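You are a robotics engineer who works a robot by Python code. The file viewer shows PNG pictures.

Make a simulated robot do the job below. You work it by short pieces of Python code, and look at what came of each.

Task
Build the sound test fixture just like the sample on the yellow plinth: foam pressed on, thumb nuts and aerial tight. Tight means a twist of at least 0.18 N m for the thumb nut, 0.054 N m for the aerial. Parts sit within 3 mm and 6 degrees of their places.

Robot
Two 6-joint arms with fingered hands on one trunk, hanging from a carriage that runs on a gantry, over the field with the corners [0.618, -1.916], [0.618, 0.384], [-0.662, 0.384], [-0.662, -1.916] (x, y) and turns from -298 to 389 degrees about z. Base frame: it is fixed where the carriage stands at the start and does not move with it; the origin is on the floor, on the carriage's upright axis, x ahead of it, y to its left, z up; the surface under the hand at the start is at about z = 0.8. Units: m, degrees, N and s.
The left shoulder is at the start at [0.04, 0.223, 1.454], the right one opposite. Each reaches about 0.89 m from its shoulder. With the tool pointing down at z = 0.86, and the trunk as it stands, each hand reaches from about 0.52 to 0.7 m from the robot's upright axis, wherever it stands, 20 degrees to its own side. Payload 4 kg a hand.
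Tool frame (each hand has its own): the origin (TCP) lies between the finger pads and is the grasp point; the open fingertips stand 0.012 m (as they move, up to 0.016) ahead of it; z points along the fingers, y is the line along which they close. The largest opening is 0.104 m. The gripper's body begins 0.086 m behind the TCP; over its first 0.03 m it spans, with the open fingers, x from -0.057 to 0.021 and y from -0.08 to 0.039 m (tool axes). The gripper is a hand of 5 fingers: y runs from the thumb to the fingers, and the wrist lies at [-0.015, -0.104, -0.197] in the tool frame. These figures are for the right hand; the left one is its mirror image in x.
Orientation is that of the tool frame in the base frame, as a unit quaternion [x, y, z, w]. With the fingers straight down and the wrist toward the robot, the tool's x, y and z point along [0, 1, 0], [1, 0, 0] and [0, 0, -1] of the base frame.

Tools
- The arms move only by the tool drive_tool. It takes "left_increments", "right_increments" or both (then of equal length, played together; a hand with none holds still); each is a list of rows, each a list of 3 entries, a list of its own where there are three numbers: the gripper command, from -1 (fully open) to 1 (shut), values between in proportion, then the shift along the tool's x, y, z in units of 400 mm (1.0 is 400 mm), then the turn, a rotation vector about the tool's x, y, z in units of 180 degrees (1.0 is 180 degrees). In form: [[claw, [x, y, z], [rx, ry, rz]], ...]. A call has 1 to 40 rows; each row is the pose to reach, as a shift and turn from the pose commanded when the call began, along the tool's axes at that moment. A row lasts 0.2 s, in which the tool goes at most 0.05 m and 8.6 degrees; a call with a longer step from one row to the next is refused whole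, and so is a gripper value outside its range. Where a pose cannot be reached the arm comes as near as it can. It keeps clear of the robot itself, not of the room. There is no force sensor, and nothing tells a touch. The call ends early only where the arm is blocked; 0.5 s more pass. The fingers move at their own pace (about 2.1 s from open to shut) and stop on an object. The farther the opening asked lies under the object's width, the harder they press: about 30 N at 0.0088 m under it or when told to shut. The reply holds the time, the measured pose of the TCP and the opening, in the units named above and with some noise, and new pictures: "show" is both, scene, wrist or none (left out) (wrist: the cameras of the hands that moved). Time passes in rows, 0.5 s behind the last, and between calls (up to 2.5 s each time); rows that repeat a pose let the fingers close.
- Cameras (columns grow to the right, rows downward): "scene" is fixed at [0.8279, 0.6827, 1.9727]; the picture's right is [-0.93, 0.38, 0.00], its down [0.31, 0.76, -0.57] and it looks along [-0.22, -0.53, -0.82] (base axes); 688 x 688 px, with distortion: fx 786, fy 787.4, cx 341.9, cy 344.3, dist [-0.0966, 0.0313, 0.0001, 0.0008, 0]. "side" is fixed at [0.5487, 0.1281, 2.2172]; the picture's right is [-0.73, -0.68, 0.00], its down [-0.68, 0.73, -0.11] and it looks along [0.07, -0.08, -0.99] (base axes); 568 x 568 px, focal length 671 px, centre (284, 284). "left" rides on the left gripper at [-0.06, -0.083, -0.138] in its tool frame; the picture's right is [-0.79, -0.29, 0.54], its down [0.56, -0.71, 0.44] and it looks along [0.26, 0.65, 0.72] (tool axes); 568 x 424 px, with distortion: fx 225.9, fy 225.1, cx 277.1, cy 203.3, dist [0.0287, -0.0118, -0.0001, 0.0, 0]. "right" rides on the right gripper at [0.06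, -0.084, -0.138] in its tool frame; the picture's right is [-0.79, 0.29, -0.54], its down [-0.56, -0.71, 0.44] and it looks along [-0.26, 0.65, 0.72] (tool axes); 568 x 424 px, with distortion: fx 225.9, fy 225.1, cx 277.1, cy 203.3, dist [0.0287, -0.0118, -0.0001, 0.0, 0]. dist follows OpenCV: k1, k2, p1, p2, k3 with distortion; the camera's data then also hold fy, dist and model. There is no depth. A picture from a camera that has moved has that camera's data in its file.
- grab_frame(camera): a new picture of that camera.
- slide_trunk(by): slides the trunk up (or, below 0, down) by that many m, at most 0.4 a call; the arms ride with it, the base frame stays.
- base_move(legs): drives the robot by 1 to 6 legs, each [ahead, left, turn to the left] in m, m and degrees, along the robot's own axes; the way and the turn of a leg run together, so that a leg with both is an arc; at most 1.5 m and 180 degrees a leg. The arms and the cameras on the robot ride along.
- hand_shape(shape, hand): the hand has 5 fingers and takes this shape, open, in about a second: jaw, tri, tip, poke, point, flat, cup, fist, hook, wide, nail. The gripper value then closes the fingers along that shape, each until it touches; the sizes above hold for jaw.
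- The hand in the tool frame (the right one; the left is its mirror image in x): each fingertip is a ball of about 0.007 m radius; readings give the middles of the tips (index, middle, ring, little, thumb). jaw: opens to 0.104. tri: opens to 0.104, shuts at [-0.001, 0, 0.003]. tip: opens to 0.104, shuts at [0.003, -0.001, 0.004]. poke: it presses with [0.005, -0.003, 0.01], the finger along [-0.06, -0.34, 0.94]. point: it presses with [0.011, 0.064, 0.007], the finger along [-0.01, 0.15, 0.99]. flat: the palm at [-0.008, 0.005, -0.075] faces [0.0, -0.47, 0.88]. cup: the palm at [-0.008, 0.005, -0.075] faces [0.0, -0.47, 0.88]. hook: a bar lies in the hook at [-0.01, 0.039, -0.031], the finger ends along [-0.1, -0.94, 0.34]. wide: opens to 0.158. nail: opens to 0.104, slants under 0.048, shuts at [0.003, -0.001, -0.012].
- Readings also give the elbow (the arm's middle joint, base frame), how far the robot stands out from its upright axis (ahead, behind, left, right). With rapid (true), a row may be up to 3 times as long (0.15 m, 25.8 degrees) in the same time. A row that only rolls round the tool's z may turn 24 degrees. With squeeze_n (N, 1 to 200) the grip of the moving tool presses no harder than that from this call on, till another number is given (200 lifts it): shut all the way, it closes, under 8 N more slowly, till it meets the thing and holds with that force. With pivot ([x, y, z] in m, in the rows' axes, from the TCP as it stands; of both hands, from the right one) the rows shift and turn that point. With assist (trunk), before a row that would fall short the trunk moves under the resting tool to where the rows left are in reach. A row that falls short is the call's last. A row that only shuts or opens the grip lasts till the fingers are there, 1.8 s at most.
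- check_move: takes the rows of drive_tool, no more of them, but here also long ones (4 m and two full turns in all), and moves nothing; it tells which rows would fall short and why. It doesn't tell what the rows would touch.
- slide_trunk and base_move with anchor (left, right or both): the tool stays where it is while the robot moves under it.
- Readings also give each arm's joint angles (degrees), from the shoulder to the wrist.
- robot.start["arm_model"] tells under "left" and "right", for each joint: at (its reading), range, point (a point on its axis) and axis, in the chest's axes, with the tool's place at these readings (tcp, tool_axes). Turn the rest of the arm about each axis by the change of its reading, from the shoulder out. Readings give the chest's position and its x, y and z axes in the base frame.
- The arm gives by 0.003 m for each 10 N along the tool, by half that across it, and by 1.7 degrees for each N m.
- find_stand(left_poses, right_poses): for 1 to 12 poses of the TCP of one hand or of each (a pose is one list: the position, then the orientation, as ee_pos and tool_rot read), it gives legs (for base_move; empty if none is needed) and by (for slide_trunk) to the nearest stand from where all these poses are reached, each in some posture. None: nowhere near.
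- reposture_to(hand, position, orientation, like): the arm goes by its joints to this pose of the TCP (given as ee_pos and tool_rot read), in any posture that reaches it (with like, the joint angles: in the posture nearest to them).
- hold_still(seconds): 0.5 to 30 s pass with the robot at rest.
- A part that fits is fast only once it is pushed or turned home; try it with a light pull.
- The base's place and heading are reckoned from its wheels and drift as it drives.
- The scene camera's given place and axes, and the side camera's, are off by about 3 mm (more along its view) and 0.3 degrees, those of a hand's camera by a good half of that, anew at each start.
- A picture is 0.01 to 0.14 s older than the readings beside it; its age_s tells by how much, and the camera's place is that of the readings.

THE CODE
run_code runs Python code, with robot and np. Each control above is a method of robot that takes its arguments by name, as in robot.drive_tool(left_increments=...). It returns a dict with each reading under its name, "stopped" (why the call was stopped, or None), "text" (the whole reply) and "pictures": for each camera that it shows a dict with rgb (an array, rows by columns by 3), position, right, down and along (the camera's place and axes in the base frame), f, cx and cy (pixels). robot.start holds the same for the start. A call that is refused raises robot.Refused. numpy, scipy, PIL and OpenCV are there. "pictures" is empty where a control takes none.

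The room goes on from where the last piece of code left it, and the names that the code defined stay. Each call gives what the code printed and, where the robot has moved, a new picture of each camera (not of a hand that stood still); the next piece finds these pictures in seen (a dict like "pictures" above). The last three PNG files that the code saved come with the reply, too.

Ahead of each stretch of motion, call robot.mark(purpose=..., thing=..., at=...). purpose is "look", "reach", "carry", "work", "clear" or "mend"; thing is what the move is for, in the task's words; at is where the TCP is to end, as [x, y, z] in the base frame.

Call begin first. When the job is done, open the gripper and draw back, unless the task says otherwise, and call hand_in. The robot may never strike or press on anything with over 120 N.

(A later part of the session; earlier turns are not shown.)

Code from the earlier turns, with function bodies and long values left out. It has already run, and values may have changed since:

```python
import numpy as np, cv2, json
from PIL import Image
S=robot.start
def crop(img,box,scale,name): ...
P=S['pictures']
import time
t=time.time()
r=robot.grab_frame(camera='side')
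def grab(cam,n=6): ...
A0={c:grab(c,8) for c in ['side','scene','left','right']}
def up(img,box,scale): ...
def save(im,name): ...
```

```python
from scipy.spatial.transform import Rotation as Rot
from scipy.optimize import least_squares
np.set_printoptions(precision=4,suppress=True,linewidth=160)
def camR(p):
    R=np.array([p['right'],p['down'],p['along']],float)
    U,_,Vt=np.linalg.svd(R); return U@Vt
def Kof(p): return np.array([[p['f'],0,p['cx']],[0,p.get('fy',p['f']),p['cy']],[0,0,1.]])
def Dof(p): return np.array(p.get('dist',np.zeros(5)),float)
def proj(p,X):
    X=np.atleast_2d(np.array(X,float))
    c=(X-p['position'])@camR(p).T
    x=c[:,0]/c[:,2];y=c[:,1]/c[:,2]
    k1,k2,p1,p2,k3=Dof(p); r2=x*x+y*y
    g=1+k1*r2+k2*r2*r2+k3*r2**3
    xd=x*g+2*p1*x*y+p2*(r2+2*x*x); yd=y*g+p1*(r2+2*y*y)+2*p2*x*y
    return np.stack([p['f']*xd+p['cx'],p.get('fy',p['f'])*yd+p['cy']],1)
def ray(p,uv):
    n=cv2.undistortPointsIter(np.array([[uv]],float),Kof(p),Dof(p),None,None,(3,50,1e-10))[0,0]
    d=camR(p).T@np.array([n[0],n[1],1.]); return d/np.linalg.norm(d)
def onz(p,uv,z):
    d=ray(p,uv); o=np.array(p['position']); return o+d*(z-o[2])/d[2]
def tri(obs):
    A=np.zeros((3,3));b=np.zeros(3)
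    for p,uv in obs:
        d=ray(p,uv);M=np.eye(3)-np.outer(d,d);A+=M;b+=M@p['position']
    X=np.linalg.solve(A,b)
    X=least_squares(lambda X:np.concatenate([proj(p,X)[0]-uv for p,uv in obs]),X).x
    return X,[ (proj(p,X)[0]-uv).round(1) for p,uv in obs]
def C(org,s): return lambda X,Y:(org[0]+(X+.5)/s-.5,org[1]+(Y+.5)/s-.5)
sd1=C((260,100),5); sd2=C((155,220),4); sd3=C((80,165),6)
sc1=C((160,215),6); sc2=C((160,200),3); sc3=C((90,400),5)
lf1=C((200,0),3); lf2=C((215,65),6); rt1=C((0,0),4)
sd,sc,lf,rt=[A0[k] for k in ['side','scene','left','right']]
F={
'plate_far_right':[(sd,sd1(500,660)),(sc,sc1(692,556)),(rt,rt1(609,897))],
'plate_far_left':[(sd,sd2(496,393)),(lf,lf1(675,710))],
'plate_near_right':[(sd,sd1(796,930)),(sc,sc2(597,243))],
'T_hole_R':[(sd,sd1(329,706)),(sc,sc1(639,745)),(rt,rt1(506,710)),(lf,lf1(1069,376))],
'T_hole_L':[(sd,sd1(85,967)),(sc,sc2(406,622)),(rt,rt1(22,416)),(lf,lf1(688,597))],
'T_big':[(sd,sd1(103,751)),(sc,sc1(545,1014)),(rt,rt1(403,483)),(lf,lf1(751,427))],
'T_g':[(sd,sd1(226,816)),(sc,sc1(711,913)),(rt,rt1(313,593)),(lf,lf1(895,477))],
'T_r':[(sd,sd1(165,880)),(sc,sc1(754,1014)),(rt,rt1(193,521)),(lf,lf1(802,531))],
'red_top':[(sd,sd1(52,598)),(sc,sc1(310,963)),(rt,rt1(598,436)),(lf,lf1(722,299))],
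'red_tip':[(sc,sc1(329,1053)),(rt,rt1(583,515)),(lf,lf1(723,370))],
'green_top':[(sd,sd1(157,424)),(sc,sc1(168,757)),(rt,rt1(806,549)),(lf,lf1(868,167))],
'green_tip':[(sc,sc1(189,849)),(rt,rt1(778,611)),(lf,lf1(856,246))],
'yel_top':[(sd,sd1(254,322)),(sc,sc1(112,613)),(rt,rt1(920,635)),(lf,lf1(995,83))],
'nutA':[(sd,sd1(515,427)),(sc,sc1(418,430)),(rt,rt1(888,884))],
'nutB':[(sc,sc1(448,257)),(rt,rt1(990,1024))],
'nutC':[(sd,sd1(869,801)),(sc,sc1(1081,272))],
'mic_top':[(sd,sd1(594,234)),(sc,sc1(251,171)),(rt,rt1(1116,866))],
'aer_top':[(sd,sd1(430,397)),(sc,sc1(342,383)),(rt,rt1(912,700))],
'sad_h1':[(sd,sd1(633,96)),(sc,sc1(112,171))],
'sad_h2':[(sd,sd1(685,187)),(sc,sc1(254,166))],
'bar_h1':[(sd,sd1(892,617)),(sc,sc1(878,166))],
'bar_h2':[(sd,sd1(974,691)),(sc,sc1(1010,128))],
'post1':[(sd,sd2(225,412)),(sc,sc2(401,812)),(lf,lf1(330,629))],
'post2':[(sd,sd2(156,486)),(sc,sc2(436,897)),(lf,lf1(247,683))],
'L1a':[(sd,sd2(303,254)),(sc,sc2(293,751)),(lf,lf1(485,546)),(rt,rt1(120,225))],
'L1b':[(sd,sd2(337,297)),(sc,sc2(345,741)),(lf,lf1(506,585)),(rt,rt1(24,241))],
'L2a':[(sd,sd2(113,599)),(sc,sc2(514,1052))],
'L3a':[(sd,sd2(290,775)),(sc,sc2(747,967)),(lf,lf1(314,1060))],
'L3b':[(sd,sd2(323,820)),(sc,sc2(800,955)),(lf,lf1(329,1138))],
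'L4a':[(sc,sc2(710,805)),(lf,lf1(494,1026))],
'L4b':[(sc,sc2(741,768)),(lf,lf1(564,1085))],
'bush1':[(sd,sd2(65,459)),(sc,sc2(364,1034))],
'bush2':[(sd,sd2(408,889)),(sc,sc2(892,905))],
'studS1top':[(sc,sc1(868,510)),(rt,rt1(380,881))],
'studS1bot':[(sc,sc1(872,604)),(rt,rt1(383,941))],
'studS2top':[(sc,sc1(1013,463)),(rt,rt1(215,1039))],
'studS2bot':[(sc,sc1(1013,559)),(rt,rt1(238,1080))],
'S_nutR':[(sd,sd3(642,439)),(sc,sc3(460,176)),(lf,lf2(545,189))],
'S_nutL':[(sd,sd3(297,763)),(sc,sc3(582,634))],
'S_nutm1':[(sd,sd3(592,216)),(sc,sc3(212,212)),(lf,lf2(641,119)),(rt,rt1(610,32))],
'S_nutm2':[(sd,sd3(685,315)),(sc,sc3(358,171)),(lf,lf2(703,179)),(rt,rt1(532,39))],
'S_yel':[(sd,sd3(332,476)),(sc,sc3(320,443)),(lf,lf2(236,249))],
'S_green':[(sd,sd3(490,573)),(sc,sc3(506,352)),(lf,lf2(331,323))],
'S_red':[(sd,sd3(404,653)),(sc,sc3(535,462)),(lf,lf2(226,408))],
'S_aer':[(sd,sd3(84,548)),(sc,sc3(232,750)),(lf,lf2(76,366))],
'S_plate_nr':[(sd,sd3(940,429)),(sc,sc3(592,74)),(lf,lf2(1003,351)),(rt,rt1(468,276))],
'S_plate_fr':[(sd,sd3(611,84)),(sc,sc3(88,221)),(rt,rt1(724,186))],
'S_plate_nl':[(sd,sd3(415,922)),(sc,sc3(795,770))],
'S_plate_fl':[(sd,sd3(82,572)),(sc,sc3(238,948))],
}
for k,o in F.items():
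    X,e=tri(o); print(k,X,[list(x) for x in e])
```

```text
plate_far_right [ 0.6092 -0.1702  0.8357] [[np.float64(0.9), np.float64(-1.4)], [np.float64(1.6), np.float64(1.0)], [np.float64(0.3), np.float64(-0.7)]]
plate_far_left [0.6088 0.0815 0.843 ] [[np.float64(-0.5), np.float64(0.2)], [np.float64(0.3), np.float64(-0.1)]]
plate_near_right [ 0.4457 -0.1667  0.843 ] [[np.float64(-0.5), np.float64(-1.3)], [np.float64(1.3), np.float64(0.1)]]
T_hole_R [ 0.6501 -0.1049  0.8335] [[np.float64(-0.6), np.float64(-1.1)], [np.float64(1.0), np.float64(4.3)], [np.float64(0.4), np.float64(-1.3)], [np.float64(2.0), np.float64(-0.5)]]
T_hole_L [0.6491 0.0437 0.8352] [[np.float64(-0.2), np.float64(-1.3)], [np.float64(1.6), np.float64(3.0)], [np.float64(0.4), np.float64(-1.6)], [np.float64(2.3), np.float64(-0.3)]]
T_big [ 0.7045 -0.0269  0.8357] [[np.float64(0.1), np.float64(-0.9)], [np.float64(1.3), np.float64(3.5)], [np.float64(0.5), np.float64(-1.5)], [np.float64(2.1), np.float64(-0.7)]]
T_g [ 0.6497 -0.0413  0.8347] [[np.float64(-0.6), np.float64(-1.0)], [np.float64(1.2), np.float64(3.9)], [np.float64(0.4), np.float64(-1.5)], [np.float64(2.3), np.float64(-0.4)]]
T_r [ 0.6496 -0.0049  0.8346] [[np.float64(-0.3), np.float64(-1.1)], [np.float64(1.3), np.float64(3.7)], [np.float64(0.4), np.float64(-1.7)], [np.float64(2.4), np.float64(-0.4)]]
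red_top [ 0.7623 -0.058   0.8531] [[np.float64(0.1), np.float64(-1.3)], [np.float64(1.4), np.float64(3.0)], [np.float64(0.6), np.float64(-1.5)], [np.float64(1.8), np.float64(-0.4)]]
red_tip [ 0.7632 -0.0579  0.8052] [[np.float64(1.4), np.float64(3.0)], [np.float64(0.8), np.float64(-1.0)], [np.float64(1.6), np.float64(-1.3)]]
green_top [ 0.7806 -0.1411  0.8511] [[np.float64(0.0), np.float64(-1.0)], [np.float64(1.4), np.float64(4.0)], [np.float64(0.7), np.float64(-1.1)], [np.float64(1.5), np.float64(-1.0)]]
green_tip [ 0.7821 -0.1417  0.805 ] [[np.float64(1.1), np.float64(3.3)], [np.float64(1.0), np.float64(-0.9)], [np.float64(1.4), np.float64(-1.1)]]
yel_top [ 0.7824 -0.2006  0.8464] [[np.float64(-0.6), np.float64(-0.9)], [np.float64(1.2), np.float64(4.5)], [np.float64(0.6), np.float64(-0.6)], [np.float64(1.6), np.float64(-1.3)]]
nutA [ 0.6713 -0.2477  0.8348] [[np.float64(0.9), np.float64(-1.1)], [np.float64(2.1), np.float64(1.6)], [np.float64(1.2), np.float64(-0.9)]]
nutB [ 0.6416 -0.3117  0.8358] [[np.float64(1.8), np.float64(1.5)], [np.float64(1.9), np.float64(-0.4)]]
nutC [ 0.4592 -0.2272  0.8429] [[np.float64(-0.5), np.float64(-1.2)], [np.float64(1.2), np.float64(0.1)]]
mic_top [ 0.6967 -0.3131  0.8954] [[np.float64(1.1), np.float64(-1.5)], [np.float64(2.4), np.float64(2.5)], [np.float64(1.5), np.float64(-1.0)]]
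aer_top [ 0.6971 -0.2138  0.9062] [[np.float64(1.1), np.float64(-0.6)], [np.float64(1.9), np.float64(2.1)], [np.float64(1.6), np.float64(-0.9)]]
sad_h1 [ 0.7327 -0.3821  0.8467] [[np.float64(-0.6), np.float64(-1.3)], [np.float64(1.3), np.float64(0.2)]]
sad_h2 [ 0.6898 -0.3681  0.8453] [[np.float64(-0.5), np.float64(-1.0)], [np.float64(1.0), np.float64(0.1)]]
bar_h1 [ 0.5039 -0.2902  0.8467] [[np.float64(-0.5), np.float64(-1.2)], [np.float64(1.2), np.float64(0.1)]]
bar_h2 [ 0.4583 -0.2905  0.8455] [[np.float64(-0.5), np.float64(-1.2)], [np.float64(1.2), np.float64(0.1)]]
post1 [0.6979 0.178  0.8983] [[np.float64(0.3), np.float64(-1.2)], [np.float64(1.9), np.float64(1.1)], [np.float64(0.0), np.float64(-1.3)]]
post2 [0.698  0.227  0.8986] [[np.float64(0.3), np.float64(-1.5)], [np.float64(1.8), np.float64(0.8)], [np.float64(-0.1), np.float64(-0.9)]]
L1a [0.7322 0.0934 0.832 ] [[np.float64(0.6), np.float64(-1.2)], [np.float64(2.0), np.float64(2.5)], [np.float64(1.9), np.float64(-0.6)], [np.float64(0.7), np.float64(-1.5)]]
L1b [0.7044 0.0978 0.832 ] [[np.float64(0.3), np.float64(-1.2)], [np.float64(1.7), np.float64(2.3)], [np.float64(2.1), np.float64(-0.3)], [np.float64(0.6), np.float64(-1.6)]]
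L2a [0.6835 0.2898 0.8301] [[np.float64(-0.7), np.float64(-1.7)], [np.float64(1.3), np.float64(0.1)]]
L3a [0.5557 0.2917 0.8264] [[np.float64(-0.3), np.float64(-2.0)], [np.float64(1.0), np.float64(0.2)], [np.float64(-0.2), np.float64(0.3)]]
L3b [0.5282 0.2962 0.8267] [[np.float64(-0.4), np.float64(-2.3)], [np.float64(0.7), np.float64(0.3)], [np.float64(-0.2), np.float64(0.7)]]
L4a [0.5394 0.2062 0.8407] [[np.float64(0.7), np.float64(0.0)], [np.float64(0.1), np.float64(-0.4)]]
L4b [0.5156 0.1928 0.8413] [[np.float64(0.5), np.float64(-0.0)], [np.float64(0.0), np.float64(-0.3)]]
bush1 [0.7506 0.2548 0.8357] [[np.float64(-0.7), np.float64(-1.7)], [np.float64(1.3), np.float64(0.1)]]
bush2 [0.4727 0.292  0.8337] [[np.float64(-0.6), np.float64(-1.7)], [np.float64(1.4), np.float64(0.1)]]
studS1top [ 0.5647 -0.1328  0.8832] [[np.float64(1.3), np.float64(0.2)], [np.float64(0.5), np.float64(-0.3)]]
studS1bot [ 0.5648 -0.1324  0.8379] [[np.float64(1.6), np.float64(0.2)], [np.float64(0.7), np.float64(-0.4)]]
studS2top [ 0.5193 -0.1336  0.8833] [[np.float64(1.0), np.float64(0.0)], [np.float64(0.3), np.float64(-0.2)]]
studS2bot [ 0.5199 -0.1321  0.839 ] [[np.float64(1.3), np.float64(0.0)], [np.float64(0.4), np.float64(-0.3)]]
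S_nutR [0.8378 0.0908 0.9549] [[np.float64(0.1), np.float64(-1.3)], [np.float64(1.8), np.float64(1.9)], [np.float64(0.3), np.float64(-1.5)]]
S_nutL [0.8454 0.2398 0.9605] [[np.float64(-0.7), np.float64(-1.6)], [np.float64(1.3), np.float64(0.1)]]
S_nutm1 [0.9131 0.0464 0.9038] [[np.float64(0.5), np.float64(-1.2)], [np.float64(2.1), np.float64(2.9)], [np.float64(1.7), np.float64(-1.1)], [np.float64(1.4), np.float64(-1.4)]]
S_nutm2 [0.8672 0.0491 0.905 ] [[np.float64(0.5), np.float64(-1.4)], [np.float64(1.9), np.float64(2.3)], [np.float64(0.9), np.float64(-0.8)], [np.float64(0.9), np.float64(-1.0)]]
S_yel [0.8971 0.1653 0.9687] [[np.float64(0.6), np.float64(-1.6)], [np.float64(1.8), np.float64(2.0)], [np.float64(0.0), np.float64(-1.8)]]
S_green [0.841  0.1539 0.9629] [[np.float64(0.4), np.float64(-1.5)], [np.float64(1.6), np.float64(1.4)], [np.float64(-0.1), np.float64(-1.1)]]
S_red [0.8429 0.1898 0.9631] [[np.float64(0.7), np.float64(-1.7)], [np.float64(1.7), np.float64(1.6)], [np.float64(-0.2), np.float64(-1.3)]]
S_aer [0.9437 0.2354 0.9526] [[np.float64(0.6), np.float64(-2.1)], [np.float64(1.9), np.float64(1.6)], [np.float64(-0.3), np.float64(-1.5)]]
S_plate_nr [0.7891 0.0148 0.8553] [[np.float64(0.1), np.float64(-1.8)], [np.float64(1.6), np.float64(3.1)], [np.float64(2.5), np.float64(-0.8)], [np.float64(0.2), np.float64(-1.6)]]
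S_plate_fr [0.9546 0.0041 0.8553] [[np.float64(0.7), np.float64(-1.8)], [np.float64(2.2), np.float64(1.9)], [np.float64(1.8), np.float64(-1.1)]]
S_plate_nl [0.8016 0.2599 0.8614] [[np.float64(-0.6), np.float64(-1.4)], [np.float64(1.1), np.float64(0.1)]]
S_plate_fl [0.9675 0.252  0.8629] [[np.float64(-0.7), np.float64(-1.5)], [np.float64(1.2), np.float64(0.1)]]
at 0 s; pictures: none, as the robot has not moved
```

```python
AM=S['arm_model']
def rod(a,th):
    a=np.asarray(a,float);a=a/np.linalg.norm(a);K=np.array([[0,-a[2],a[1]],[a[2],0,-a[0]],[-a[1],a[0],0]])
    return np.eye(3)+np.sin(th)*K+(1-np.cos(th))*K@K
JI=[0,1,3,4,5,6]
def fk(h,q,full=False):
    m=AM[h];R=np.eye(3);t=np.zeros(3);pts=[];axs=[]
    for i in JI:
        p=np.array(m['point'][i]);a=np.array(m['axis'][i]);a=a/np.linalg.norm(a)
        pts.append(R@p+t);axs.append(R@a)
        Ri=rod(a,np.radians(q[i]-m['at'][i]))
        t=R@(p-Ri@p)+t;R=R@Ri
    T=np.array(m['tool_axes']).T
    U,_,Vt=np.linalg.svd(T);T=U@Vt
    if full: return R@np.array(m['tcp'])+t,R@T,np.array(pts),np.array(axs)
    return R@np.array(m['tcp'])+t,R@T
def ik(h,p,R,q0,it=40):
    q=np.array(q0,float);rg=np.array(AM[h]['range'])
    for k in range(it):
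        pp,RR,pts,axs=fk(h,q,True)
        e=np.r_[p-pp,0.25*Rot.from_matrix(R@RR.T).as_rotvec()]
        if np.linalg.norm(e)<2e-5: break
        J=np.vstack([np.cross(axs,pp-pts).T,0.25*axs.T])
        dq=np.linalg.solve(J.T@J+1e-5*np.eye(6),J.T@e)
        dq*=min(1,0.3/np.abs(dq).max())
        q[JI]+=np.degrees(dq); q=np.clip(q,rg[:,0],rg[:,1])
    return q,np.linalg.norm(e)
R0=np.array([[0,1,0],[1,0,0],[0,0,-1.]]).T
def Rz(d): return rod([0,0,1],np.radians(d))
def Rdown(yaw): return Rz(yaw)@R0
def yawrange(h,p,chest):
    pc=np.array(p)-chest
    best=None
    for y0 in [0,-30,30,-60,60]:
        q,e=ik(h,pc,Rdown(y0),AM[h]['at'])
        if e<2e-4: best=(y0,q);break
    if best is None: return None
    out=[]
    for s in [-1,1]:
        y,q=best
        while abs(y)<300:
            q2,e=ik(h,pc,Rdown(y+s*10),q,15)
            if e>2e-4: break
            y+=s*10;q=q2
        out.append(y)
    return out
t=time.time()
for cz in [1.4544,1.35,1.25,1.15]:
    print('chest',cz)
    for x in [0.4,0.47,0.55,0.63,0.7,0.78]:
        print(x,[yawrange('right',[x,y,0.85],np.array([0,0,cz])) for y in [-0.38,-0.25,-0.13,0,0.1,0.2]])
print(time.time()-t)
```

```text
chest 1.4544
0.4 [[-170, 160], [-160, 170], [0, 180], None, None, None]
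0.47 [[-140, 90], [-150, 130], [-30, 140], [60, 120], None, None]
0.55 [[-90, 50], [-90, 80], [-70, 80], [40, 80], None, None]
0.63 [[-40, 0], [-50, 30], [-30, 40], None, None, None]
0.7 [None, None, None, None, None, None]
0.78 [None, None, None, None, None, None]
chest 1.35
0.4 [[-120, 110], [-120, 110], [30, 100], None, None, None]
0.47 [[-140, 120], [-130, 110], [20, 120], None, None, None]
0.55 [[-130, 90], [-140, 120], [-10, 120], [60, 110], None, None]
0.63 [[-90, 50], [-90, 70], [-70, 80], [40, 70], None, None]
0.7 [[-40, 0], [-40, 30], [-30, 30], None, None, None]
0.78 [None, None, None, None, None, None]
chest 1.25
0.4 [[-100, 110], [-30, 90], [50, 70], None, None, None]
0.47 [[-100, 100], [-100, 90], [30, 80], None, None, None]
0.55 [[-120, 100], [-110, 100], [10, 100], None, None, None]
0.63 [[-110, 70], [-110, 90], [-20, 100], [50, 90], None, None]
0.7 [[-70, 30], [-70, 50], [-60, 60], [30, 50], None, None]
0.78 [None, None, None, None, None, None]
chest 1.15
0.4 [[-60, -10], [-20, 90], None, None, None, None]
0.47 [[-70, 90], [-40, 80], None, None, None, None]
0.55 [[-90, 80], [-90, 70], [20, 70], None, None, None]
0.63 [[-120, 80], [-110, 110], [0, 110], [60, 110], None, None]
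0.7 [[-90, 50], [-80, 70], [-70, 70], [40, 70], None, None]
0.78 [None, [-30, 20], [-20, 20], None, None, None]
11.255779504776001
at 0 s; pictures: none, as the robot has not moved
```

```python
def adj(p,d):
    q=dict(p);R=camR(p)
    q['position']=np.array(p['position'])+d[:3]
    R2=R@Rot.from_rotvec(d[3:]).as_matrix().T
    q['right'],q['down'],q['along']=R2
    return q
names=['side','scene','left','right']
idn={id(A0[n]):n for n in names}
keys=list(F.keys())
X0=np.array([tri(F[k])[0] for k in keys])
sig={'side':(0.0035,0.3),'scene':(0.0035,0.3),'left':(0.0018,0.2),'right':(0.0018,0.2)}
def res(v):
    cams={n:adj(A0[n],v[6*i:6*i+6]) for i,n in enumerate(names)}
    X=v[24:].reshape(-1,3);r=[]
    for n in names:
        idx=[(j,uv) for j,k in enumerate(keys) for p,uv in F[k] if idn[id(p)]==n]
        r.append(((proj(cams[n],X[[j for j,_ in idx]])-np.array([u for _,u in idx]))/0.3).ravel())
    for i,n in enumerate(names):
        r.append(v[6*i:6*i+3]/sig[n][0]);r.append(v[6*i+3:6*i+6]/np.radians(sig[n][1]))
    zi=lambda k:X[keys.index(k),2]
    for grp in [['plate_far_right','plate_far_left','plate_near_right'],['T_hole_R','T_hole_L','T_big','T_g','T_r'],['S_plate_nr','S_plate_fr','S_plate_nl','S_plate_fl'],['nutA','nutB','nutC'],['L1a','L1b','L4a','L4b'],['L2a','L3a','L3b'],['post1','post2']]:
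        z=np.array([zi(k) for k in grp]);r.append((z-z.mean())/0.0002)
    return np.concatenate(r)
sol=least_squares(res,np.r_[np.zeros(24),X0.ravel()],loss='soft_l1',x_scale=0.001)
v=sol.x
for i,n in enumerate(names): print(n,v[6*i:6*i+3]*1000,np.degrees(v[6*i+3:6*i+6]))
CAM0={n:adj(A0[n],v[6*i:6*i+6]) for i,n in enumerate(names)}
DC={n:v[6*i:6*i+6] for i,n in enumerate(names)}
XB=dict(zip(keys,v[24:].reshape(-1,3)))
for k in keys: print(k,XB[k],max(np.abs(proj(CAM0[idn[id(p)]],XB[k])[0]-uv).max() for p,uv in F[k]).round(2))
```

```text
side [-1.06   -1.7281  0.2557] [ 0.0503 -0.1822 -0.0134]
scene [ 1.2345 -0.1605  0.6922] [0.3863 0.0463 0.0998]
left [-0.69   -0.3579 -0.376 ] [-0.071   0.0462  0.119 ]
right [0.642  0.8976 0.1213] [-0.0446 -0.1206 -0.1807]
plate_far_right [ 0.6127 -0.1691  0.8277] 0.26
plate_far_left [0.6127 0.0791 0.8277] 0.19
plate_near_right [ 0.4456 -0.169   0.8276] 0.16
T_hole_R [ 0.6509 -0.1049  0.8322] 0.25
T_hole_L [0.6508 0.0447 0.8322] 0.22
T_big [ 0.7064 -0.0264  0.8323] 0.24
T_g [ 0.6509 -0.0411  0.8323] 0.13
T_r [ 0.6509 -0.0044  0.8322] 0.17
red_top [ 0.7644 -0.0574  0.8498] 0.71
red_tip [ 0.7652 -0.057   0.8013] 0.25
green_top [ 0.7824 -0.1411  0.8486] 0.36
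green_tip [ 0.7835 -0.1413  0.8021] 0.45
yel_top [ 0.7839 -0.2008  0.8443] 0.24
nutA [ 0.6752 -0.2479  0.8265] 0.09
nutB [ 0.6452 -0.3122  0.8265] 0.05
nutC [ 0.4593 -0.2305  0.8264] 0.09
mic_top [ 0.7007 -0.3142  0.8884] 0.83
aer_top [ 0.7008 -0.2131  0.9005] 0.41
sad_h1 [ 0.7359 -0.3892  0.8264] 0.01
sad_h2 [ 0.6924 -0.3747  0.8254] 0.21
bar_h1 [ 0.5043 -0.295   0.8287] 0.04
bar_h2 [ 0.4582 -0.2952  0.8276] 0.06
post1 [0.7006 0.1799 0.8908] 0.26
post2 [0.7005 0.2296 0.8909] 0.12
L1a [0.7349 0.0954 0.8283] 0.23
L1b [0.7069 0.0998 0.8283] 0.11
L2a [0.6848 0.2924 0.8167] 0.06
L3a [0.556  0.2951 0.8167] 0.1
L3b [0.5279 0.2997 0.8167] 0.09
L4a [0.539  0.2087 0.8283] 0.09
L4b [0.5145 0.1948 0.8283] 0.04
bush1 [0.7526 0.2571 0.8223] 0.02
bush2 [0.4725 0.2945 0.8218] 0.09
studS1top [ 0.5681 -0.13    0.8754] 0.23
studS1bot [ 0.568  -0.1297  0.8293] 0.07
studS2top [ 0.5217 -0.1307  0.8748] 0.11
studS2bot [ 0.5222 -0.1293  0.8298] 0.17
S_nutR [0.8408 0.0921 0.95  ] 0.27
S_nutL [0.8484 0.2415 0.9487] 0.02
S_nutm1 [0.9163 0.0482 0.9006] 0.57
S_nutm2 [0.8703 0.0508 0.9022] 0.47
S_yel [0.9002 0.1676 0.9639] 0.29
S_green [0.844  0.1559 0.9578] 0.49
S_red [0.8458 0.1922 0.9582] 0.24
S_aer [0.9469 0.2384 0.9473] 0.27
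S_plate_nr [0.792  0.0159 0.8512] 0.92
S_plate_fr [0.9584 0.0068 0.851 ] 0.22
S_plate_nl [0.8039 0.2628 0.851 ] 0.53
S_plate_fl [0.9714 0.2547 0.851 ] 0.37
at 0 s; pictures: none, as the robot has not moved
```

```python
def ortho(p,xr,yr,z,res=0.0005,grid=0.02,img=None):
    # picture: up = +x, left = +y
    xs=np.arange(xr[1],xr[0],-res);ys=np.arange(yr[1],yr[0],-res)
    G=np.stack([*np.meshgrid(xs,ys,indexing='ij'),np.full((len(xs),len(ys)),z)],-1)
    uv=proj(p,G.reshape(-1,3)).reshape(len(xs),len(ys),2).astype(np.float32)
    im=cv2.remap(p.get('f32',p['rgb']).astype(np.float32) if img is None else img,uv[...,0],uv[...,1],cv2.INTER_CUBIC)
    im=np.clip(im,0,255).astype(np.uint8).copy()
    if grid:
        for x in np.arange(np.ceil(xr[0]/grid)*grid,xr[1],grid):
            r=int(round((xr[1]-x)/res));cv2.line(im,(0,r),(10,r),(255,0,255),1);cv2.putText(im,'%.3f'%x,(12,r+4),0,0.4,(255,0,255),1)
        for y in np.arange(np.ceil(yr[0]/grid)*grid,yr[1],grid):
            c=int(round((yr[1]-y)/res));cv2.line(im,(c,0),(c,10),(255,0,255),1);cv2.putText(im,'%.3f'%y,(c-20,22),0,0.4,(255,0,255),1)
    return im
save(ortho(CAM0['side'],(0.38,1.0),(-0.44,0.36),0.828,0.0006,0.05),'a.png')
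save(ortho(CAM0['side'],(0.78,0.99),(-0.02,0.28),0.867,0.00025,0.02),'b.png')
save(up(A0['scene']['f32'],(235,425,480,570),5),'c.png')
```

```text
at 0 s; pictures: a.png, b.png, c.png
```

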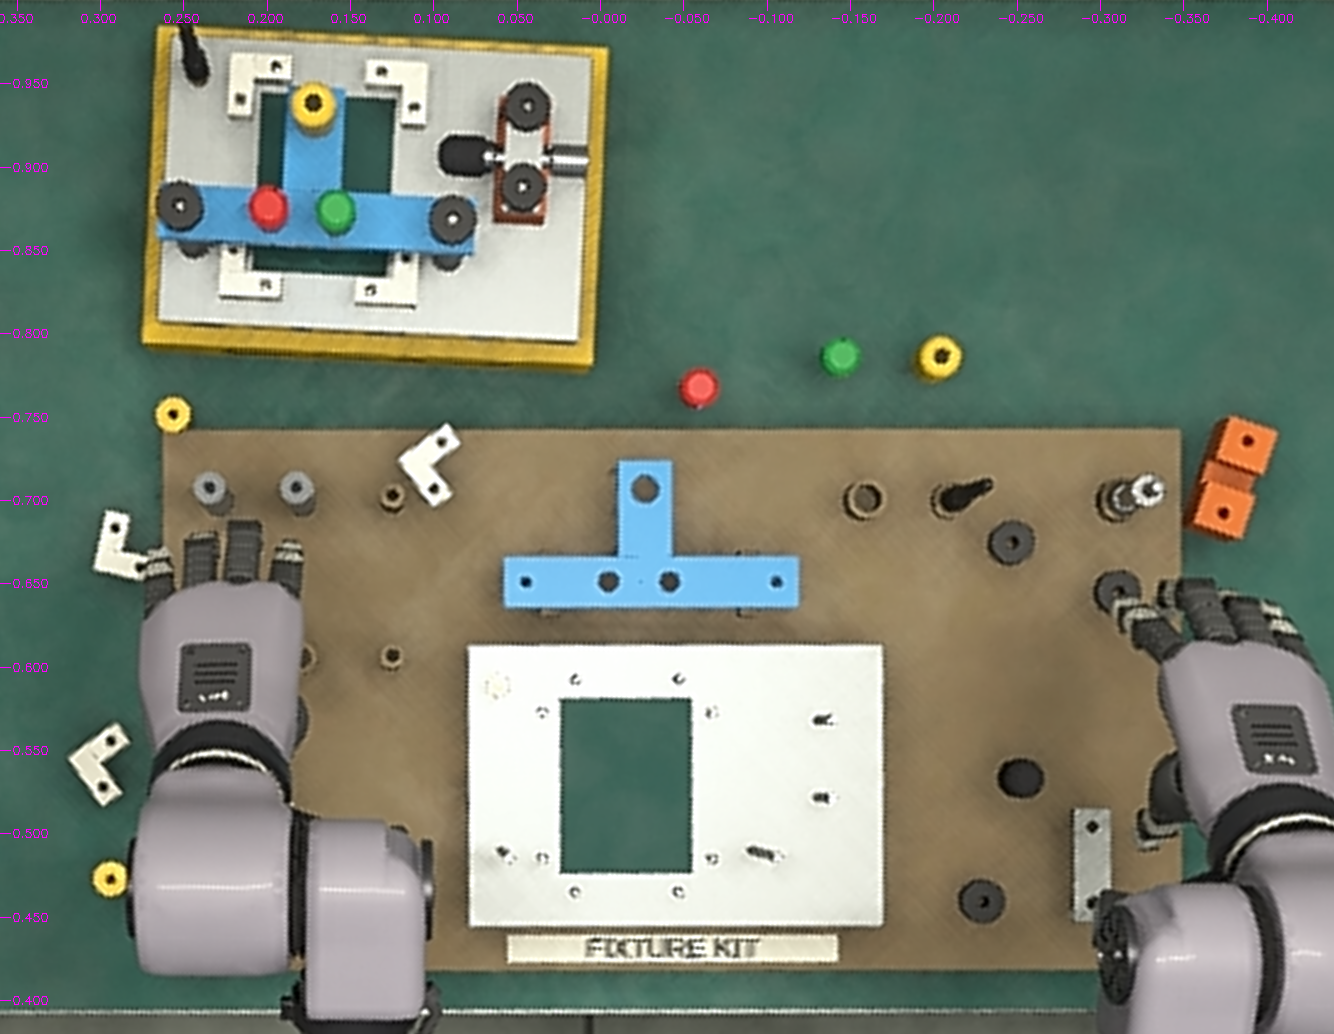

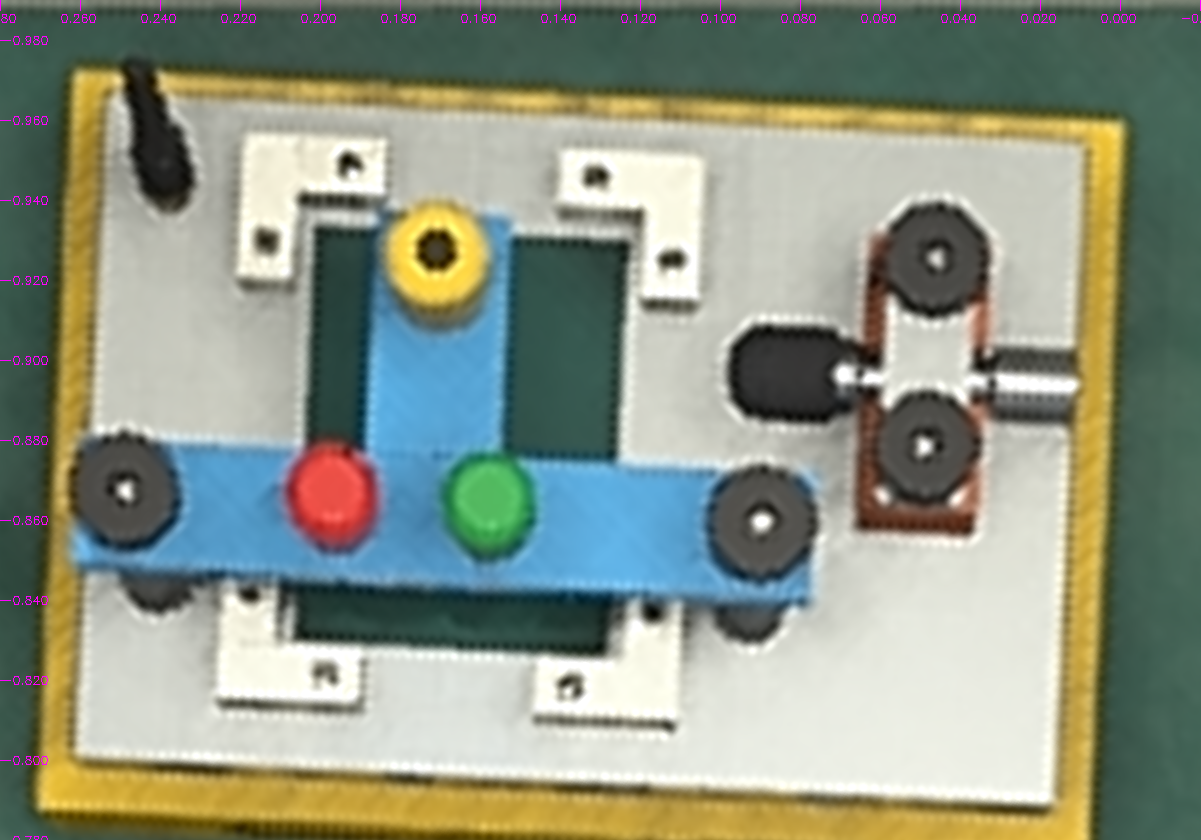

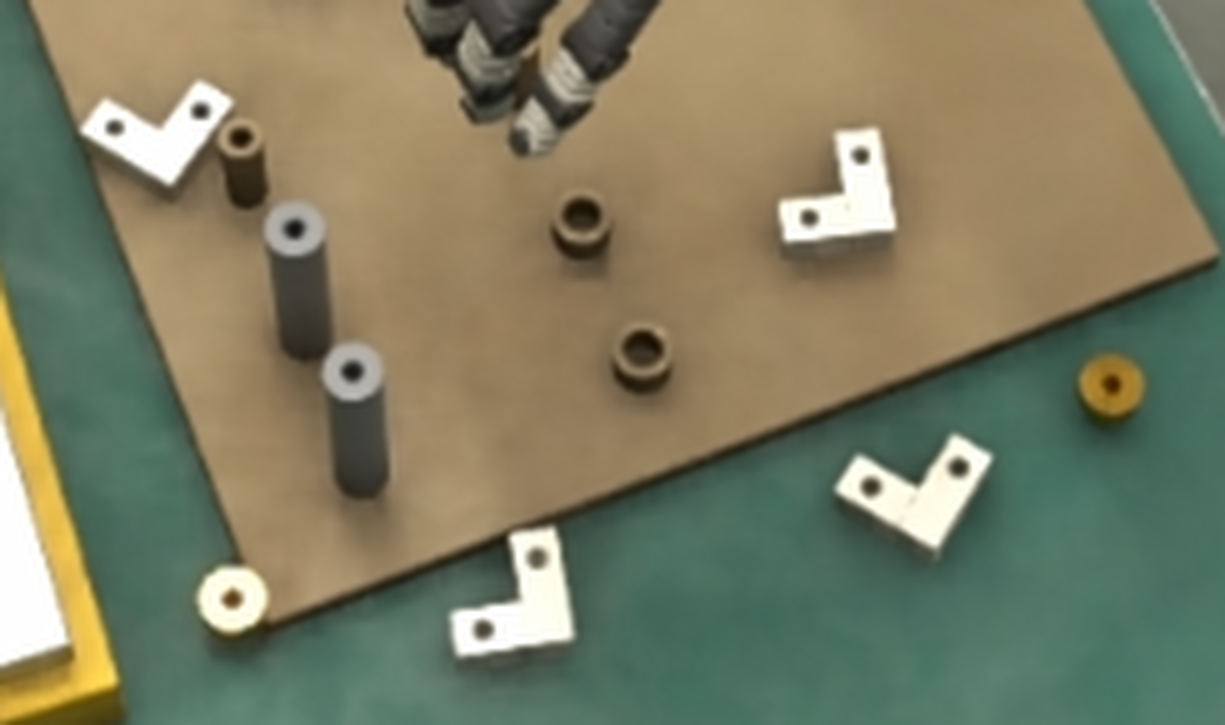

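```python
from scipy.ndimage import map_coordinates, gaussian_filter
def circ(c,r,n=24,R=np.eye(3),a0=0,a1=360):
    a=np.radians(np.linspace(a0,a1,n,endpoint=(a1-a0)<360))
    P=np.stack([np.cos(a),np.sin(a),0*a],1)*r;T=np.stack([-np.sin(a),np.cos(a),0*a],1)
    return np.array(c)+P@R.T,T@R.T
def seg(a,b,n=8,m=0.12):
    a=np.array(a,float);b=np.array(b,float);s=np.linspace(m,1-m,n)[:,None]
    return a+s*(b-a),np.tile((b-a)/np.linalg.norm(b-a),(n,1))
def poly(V,n=8,m=0.12): return [seg(V[i],V[(i+1)%len(V)],n,m) for i in range(len(V))]
def sil(p,c0,c1,r,n=8,m=0.1,r1=None,sides=(1,-1)):
    c0=np.array(c0,float);c1=np.array(c1,float);ax=(c1-c0)/np.linalg.norm(c1-c0)
    w=p['position']-c0;w=w-ax*(w@ax);d=np.linalg.norm(w);w/=d;u=np.cross(ax,w)
    ca=r/d;sa=np.sqrt(1-ca*ca);r1=r if r1 is None else r1
    return [seg(c0+r*(ca*w+s*sa*u),c1+r1*(ca*w+s*sa*u),n,m) for s in sides]
def nearang(p,c,R=np.eye(3)):
    w=R.T@(p['position']-np.array(c));return np.degrees(np.arctan2(w[1],w[0]))
def cat(L): return np.vstack([a for a,b in L]),np.vstack([b for a,b in L])
def imgof(p):
    if 'sm' not in p: p['sm']=gaussian_filter(p.get('f32',p['rgb']).astype(np.float32),(0.4,0.4,0))
    return p['sm']
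def findedges(p,Pts,Tn,w,thr=4):
    im=imgof(p);uv=proj(p,Pts);t=proj(p,Pts+Tn*1e-4)-uv;t/=np.linalg.norm(t,axis=1)[:,None]+1e-12
    n=np.stack([-t[:,1],t[:,0]],1);s=np.arange(-w-0.5,w+0.51,0.125)
    Q=uv[:,None,:]+n[:,None,:]*s[None,:,None]
    prof=np.stack([map_coordinates(im[...,c],[Q[...,1],Q[...,0]],order=3,mode='nearest',prefilter=False) for c in range(3)],-1)
    g=np.linalg.norm(prof[:,8:]-prof[:,:-8],axis=2)/1.732;ss=s[4:-4]
    gw=g*np.exp(-0.5*(ss/(1.3*w))**2)
    pk=np.zeros_like(g,bool);pk[:,1:-1]=(g[:,1:-1]>=g[:,:-2])&(g[:,1:-1]>=g[:,2:])
    k=np.argmax(gw*pk,1);i=np.arange(len(k));ok=pk[i,k]&(g[i,k]>thr);k=np.clip(k,1,len(ss)-2)
    a,b,c=g[i,k-1],g[i,k],g[i,k+1];off=ss[k]+0.125*np.clip(0.5*(a-c)/(a-2*b+c-1e-9),-1,1)
    H,W=im.shape[:2];ok&=(uv[:,0]>2)&(uv[:,0]<W-3)&(uv[:,1]>2)&(uv[:,1]<H-3)
    if p.get('mask') is not None:
        ok&=~p['mask'][np.clip(uv[:,1].round().astype(int),0,H-1),np.clip(uv[:,0].round().astype(int),0,W-1)]
    return uv+n*off[:,None],n,ok*np.clip(b/20,0.2,1)
def efit(views,model,x0,sig=None,ws=(3,2,1.5,1.2),camfn=None,verbose=True,spx=0.25):
    # model(x,p,i)-> list of (pts,tangents); camfn(x,p,i)-> camera
    x0=np.array(x0,float);x=x0.copy();camfn=camfn or (lambda x,p,i:p)
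    for p in views: imgof(p)
    sg=np.full(len(x),1.0) if sig is None else np.array(sig,float)
    for w in ws:
        obs=[]
        for i,p in enumerate(views):
            q=camfn(x,p,i);obs.append(findedges(q,*cat(model(x,q,i)),w))
        def r(z):
            xx=x0+z*sc_;out=[]
            for i,p in enumerate(views):
                q=camfn(xx,p,i);u,n,wt=obs[i]
                e=((proj(q,cat(model(xx,q,i))[0])-u)*n).sum(1)/spx
                f=max(1.0,w*w/1.5);out.append(wt*np.sign(e)*f*np.sqrt(np.log1p((e/f)**2)))
            return np.concatenate(out+[(xx-x0)/sg])
        sc_=np.minimum(sg,np.where(sg>0.3,1,0.001))
        s=least_squares(r,(x-x0)/sc_,diff_step=None,method='lm',max_nfev=400);x=x0+s.x*sc_
    sd_=np.sqrt(np.diag(np.linalg.pinv(s.jac.T@s.jac)))*sc_
    if verbose:
        o=[]
        for i,p in enumerate(views):
            q=camfn(x,p,i);u,n,wt=obs[i];e=((proj(q,cat(model(x,q,i))[0])-u)*n).sum(1)
            o.append('%d/%d %.2f'%((wt>0).sum(),len(wt),np.median(np.abs(e[wt>0])) if (wt>0).any() else -1))
        print('fit',x,'sd',sd_,o)
    return x
def overlay(p,L,size=360,pad=8,box=None,col=(255,0,255),gain=1.0):
    uv=proj(p,cat(L)[0]) if L else np.zeros((0,2))
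    if box is None:
        c=(uv.min(0)+uv.max(0))/2;h=(uv.max(0)-uv.min(0)).max()/2+pad
    else: c=np.array(box[:2],float);h=box[2]
    s=size/(2*h);M=np.array([[s,0,size/2-s*c[0]],[0,s,size/2-s*c[1]]])
    im=cv2.warpAffine(p.get('f32',p['rgb']).astype(np.float32),M,(size,size),flags=cv2.INTER_CUBIC)
    im=np.clip(255*(np.clip(im,0,255)/255)**(1/gain),0,255).astype(np.uint8).copy()
    for q in uv@M[:,:2].T+M[:,2]:
        if np.abs(q).max()<5000: cv2.circle(im,(int(round(q[0]*8)),int(round(q[1]*8))),10,col,-1,cv2.LINE_AA,3)
    cv2.putText(im,'%.1f %.1f x%.2f'%(c[0],c[1],s),(3,12),0,0.4,(255,255,0),1)
    return im
def tile(ims,nc=4):
    ims=list(ims)
    while len(ims)%nc and len(ims)>nc: ims.append(np.zeros_like(ims[0]))
    return np.vstack([np.hstack(ims[i:i+nc]) for i in range(0,len(ims),nc)])
sd,sc,lf,rt=[CAM0[k] for k in names]
# L corner: frame at the outer corner, arms along local +x and +y
def Lmodel(c,R,W=0.014,A=0.036,ho=0.007,hl=0.027,hr=0.0032):
    V=np.array([[0,0,0],[A,0,0],[A,W,0],[W,W,0],[W,A,0],[0,A,0]])@R.T+c
    return poly(V,7,0.15)+[circ(c+R@[hl,ho,0],hr,12,R),circ(c+R@[ho,hl,0],hr,12,R)]
def Linit(a,b,inner_hint):
    a=np.array(a);b=np.array(b);m=(a+b)/2;d=(b-a);d[2]=0;d/=np.linalg.norm(d);n=np.array([-d[1],d[0],0])
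    if n[:2]@np.array(inner_hint)<0:n=-n
    c=m-n*0.017*1.4142
    return np.r_[c,np.degrees(np.arctan2(n[1],n[0]))-45]
XB['L2b']=onz(sc,C((235,425),5)(536,557),0.8167)
Ls={'L1':(Linit(XB['L1a'],XB['L1b'],(0,-1)),[sd,sc,lf,rt]),'L2':(Linit(XB['L2a'],XB['L2b'],(1,-1)),[sd,sc]),'L3':(Linit(XB['L3a'],XB['L3b'],(0,-1)),[sd,sc,lf]),'L4':(Linit(XB['L4a'],XB['L4b'],(1,-1)),[sc,lf])}
ims=[];LP={}
for k,(x0,vs) in Ls.items():
    md=lambda x,p,i:Lmodel(x[:3],Rz(x[3]),*x[4:])
    x=efit(vs,md,np.r_[x0,0.014,0.036,0.007,0.027,0.0032],[.003]*3+[5]+[.001]*5,ws=(1.5,1.2,1.2));LP[k]=x
    ims+=[overlay(p,md(x,p,0),300) for p in vs]
save(tile(ims),'a.png')
```

```text
fit [   0.7249    0.1218    0.8282 -144.3611    0.0146    0.0365    0.0073    0.0273    0.0028] sd [0.0001 0.0001 0.0001 0.173  0.0001 0.0001 0.0001 0.0001 0.    ] ['66/66 0.12', '66/66 0.05', '66/66 0.09', '57/66 0.10']
fit [   0.6598    0.3057    0.8165 -102.8184    0.0144    0.0364    0.0073    0.0271    0.0029] sd [0.0001 0.0001 0.0003 0.2549 0.0001 0.0001 0.0001 0.0001 0.0001] ['64/66 0.09', '66/66 0.06']
fit [   0.5459    0.3216    0.8167 -144.4881    0.0145    0.0365    0.0073    0.0273    0.0029] sd [0.0001 0.0001 0.0001 0.1942 0.0001 0.0001 0.0001 0.0001 0.    ] ['66/66 0.08', '66/66 0.06', '59/66 0.06']
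fit [   0.5147    0.223     0.8283 -105.2615    0.0144    0.0363    0.0072    0.0272    0.0029] sd [0.0001 0.0001 0.0001 0.1728 0.0001 0.0001 0.0001 0.0001 0.    ] ['66/66 0.09', '66/66 0.05']
at 0 s; pictures: a.png
```

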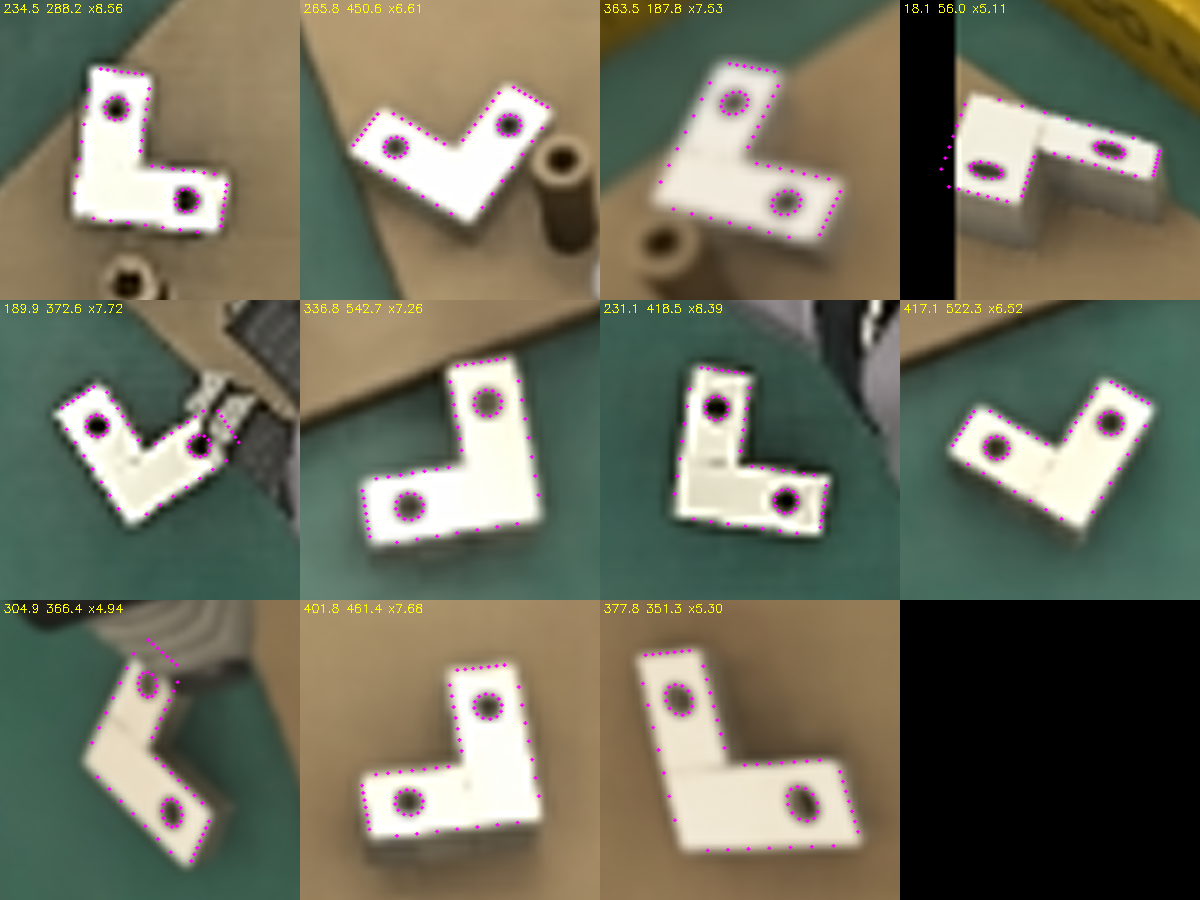

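```python
def rect(c,R,x0,x1,y0,y1,z=0): return np.array([[x0,y0,z],[x1,y0,z],[x1,y1,z],[x0,y1,z]])@R.T+c
# plate frame: centre of the window, top face
def platemodel(c,R,d=(-0.0835,0.0835,-0.1535,0.0945,0.052,0.0395)):
    return poly(rect(c,R,*d[:4]),24,0.04)+poly(rect(c,R,-d[4],d[4],-d[5],d[5]),14,0.06)
md=lambda x,p,i:platemodel(x[:3],Rz(x[3]),x[4:])
xp=efit([sd,sc,lf,rt],md,[0.529,-0.0155,0.8277,0,-0.0835,0.0835,-0.1535,0.0945,0.052,0.0395],[.003]*3+[2]+[.002]*6,ws=(2,1.5,1.2))
ims=[overlay(p,md(xp,p,0),600,box=b) for p,b in zip([sd,sc,lf,rt],[(348,303,80),(345,350,90),(490,270,130),(80,250,130)])]
save(tile(ims,2),'a.png')
def Tmodel(c,R,d=(0.088,0.015,0.0158,0.0725,0.0085,0.075,0.0255,-0.011,0.0555,0.0033,0.006,0.008)):
    Lh,W,Wa,La,ya,hs,yr,yg,xb,r1,r2,r3=d
    V=np.array([[-W,-Lh,0],[W,-Lh,0],[W,ya-Wa,0],[La,ya-Wa,0],[La,ya+Wa,0],[W,ya+Wa,0],[W,Lh,0],[-W,Lh,0]])@R.T+c
    return poly(V,10,0.08)+[circ(c+R@[0,s*hs,0],r1,10,R) for s in (1,-1)]+[circ(c+R@[0,y,0],r2,14,R) for y in (yr,yg)]+[circ(c+R@[xb,ya,0],r3,16,R)]
md=lambda x,p,i:Tmodel(x[:3],Rz(x[3]),x[4:])
xT=efit([sd,sc,lf,rt],md,[0.6509,-0.0301,0.8322,0,0.088,0.015,0.0158,0.0725,0.0037,0.075,0.0255,-0.011,0.0555,0.0033,0.006,0.008],[.003]*3+[2]+[.002]*12,ws=(2,1.5,1.2))
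save(tile([overlay(p,md(xT,p,0),600) for p in [sd,sc,lf,rt]],2),'b.png')
```

```text
fit [ 0.5289 -0.0154  0.8284  0.105  -0.0843  0.0842 -0.154   0.0943  0.0528  0.0396] sd [0.0001 0.0001 0.0001 0.0276 0.0001 0.0001 0.0001 0.0001 0.0001 0.0001] ['152/152 0.06', '115/152 0.21', '64/152 0.08', '57/152 0.10']
fit [ 0.6509 -0.0301  0.832   0.0133  0.0881  0.0152  0.0161  0.0725  0.0037  0.0749  0.0256 -0.011   0.0555  0.003   0.0059  0.0081] sd [0.     0.     0.     0.0314 0.0001 0.     0.     0.0001 0.0001 0.0001 0.0001 0.0001 0.0001 0.     0.     0.0001] ['144/144 0.06', '144/144 0.07', '137/144 0.09', '133/144 0.07']
at 0 s; pictures: a.png, b.png
```

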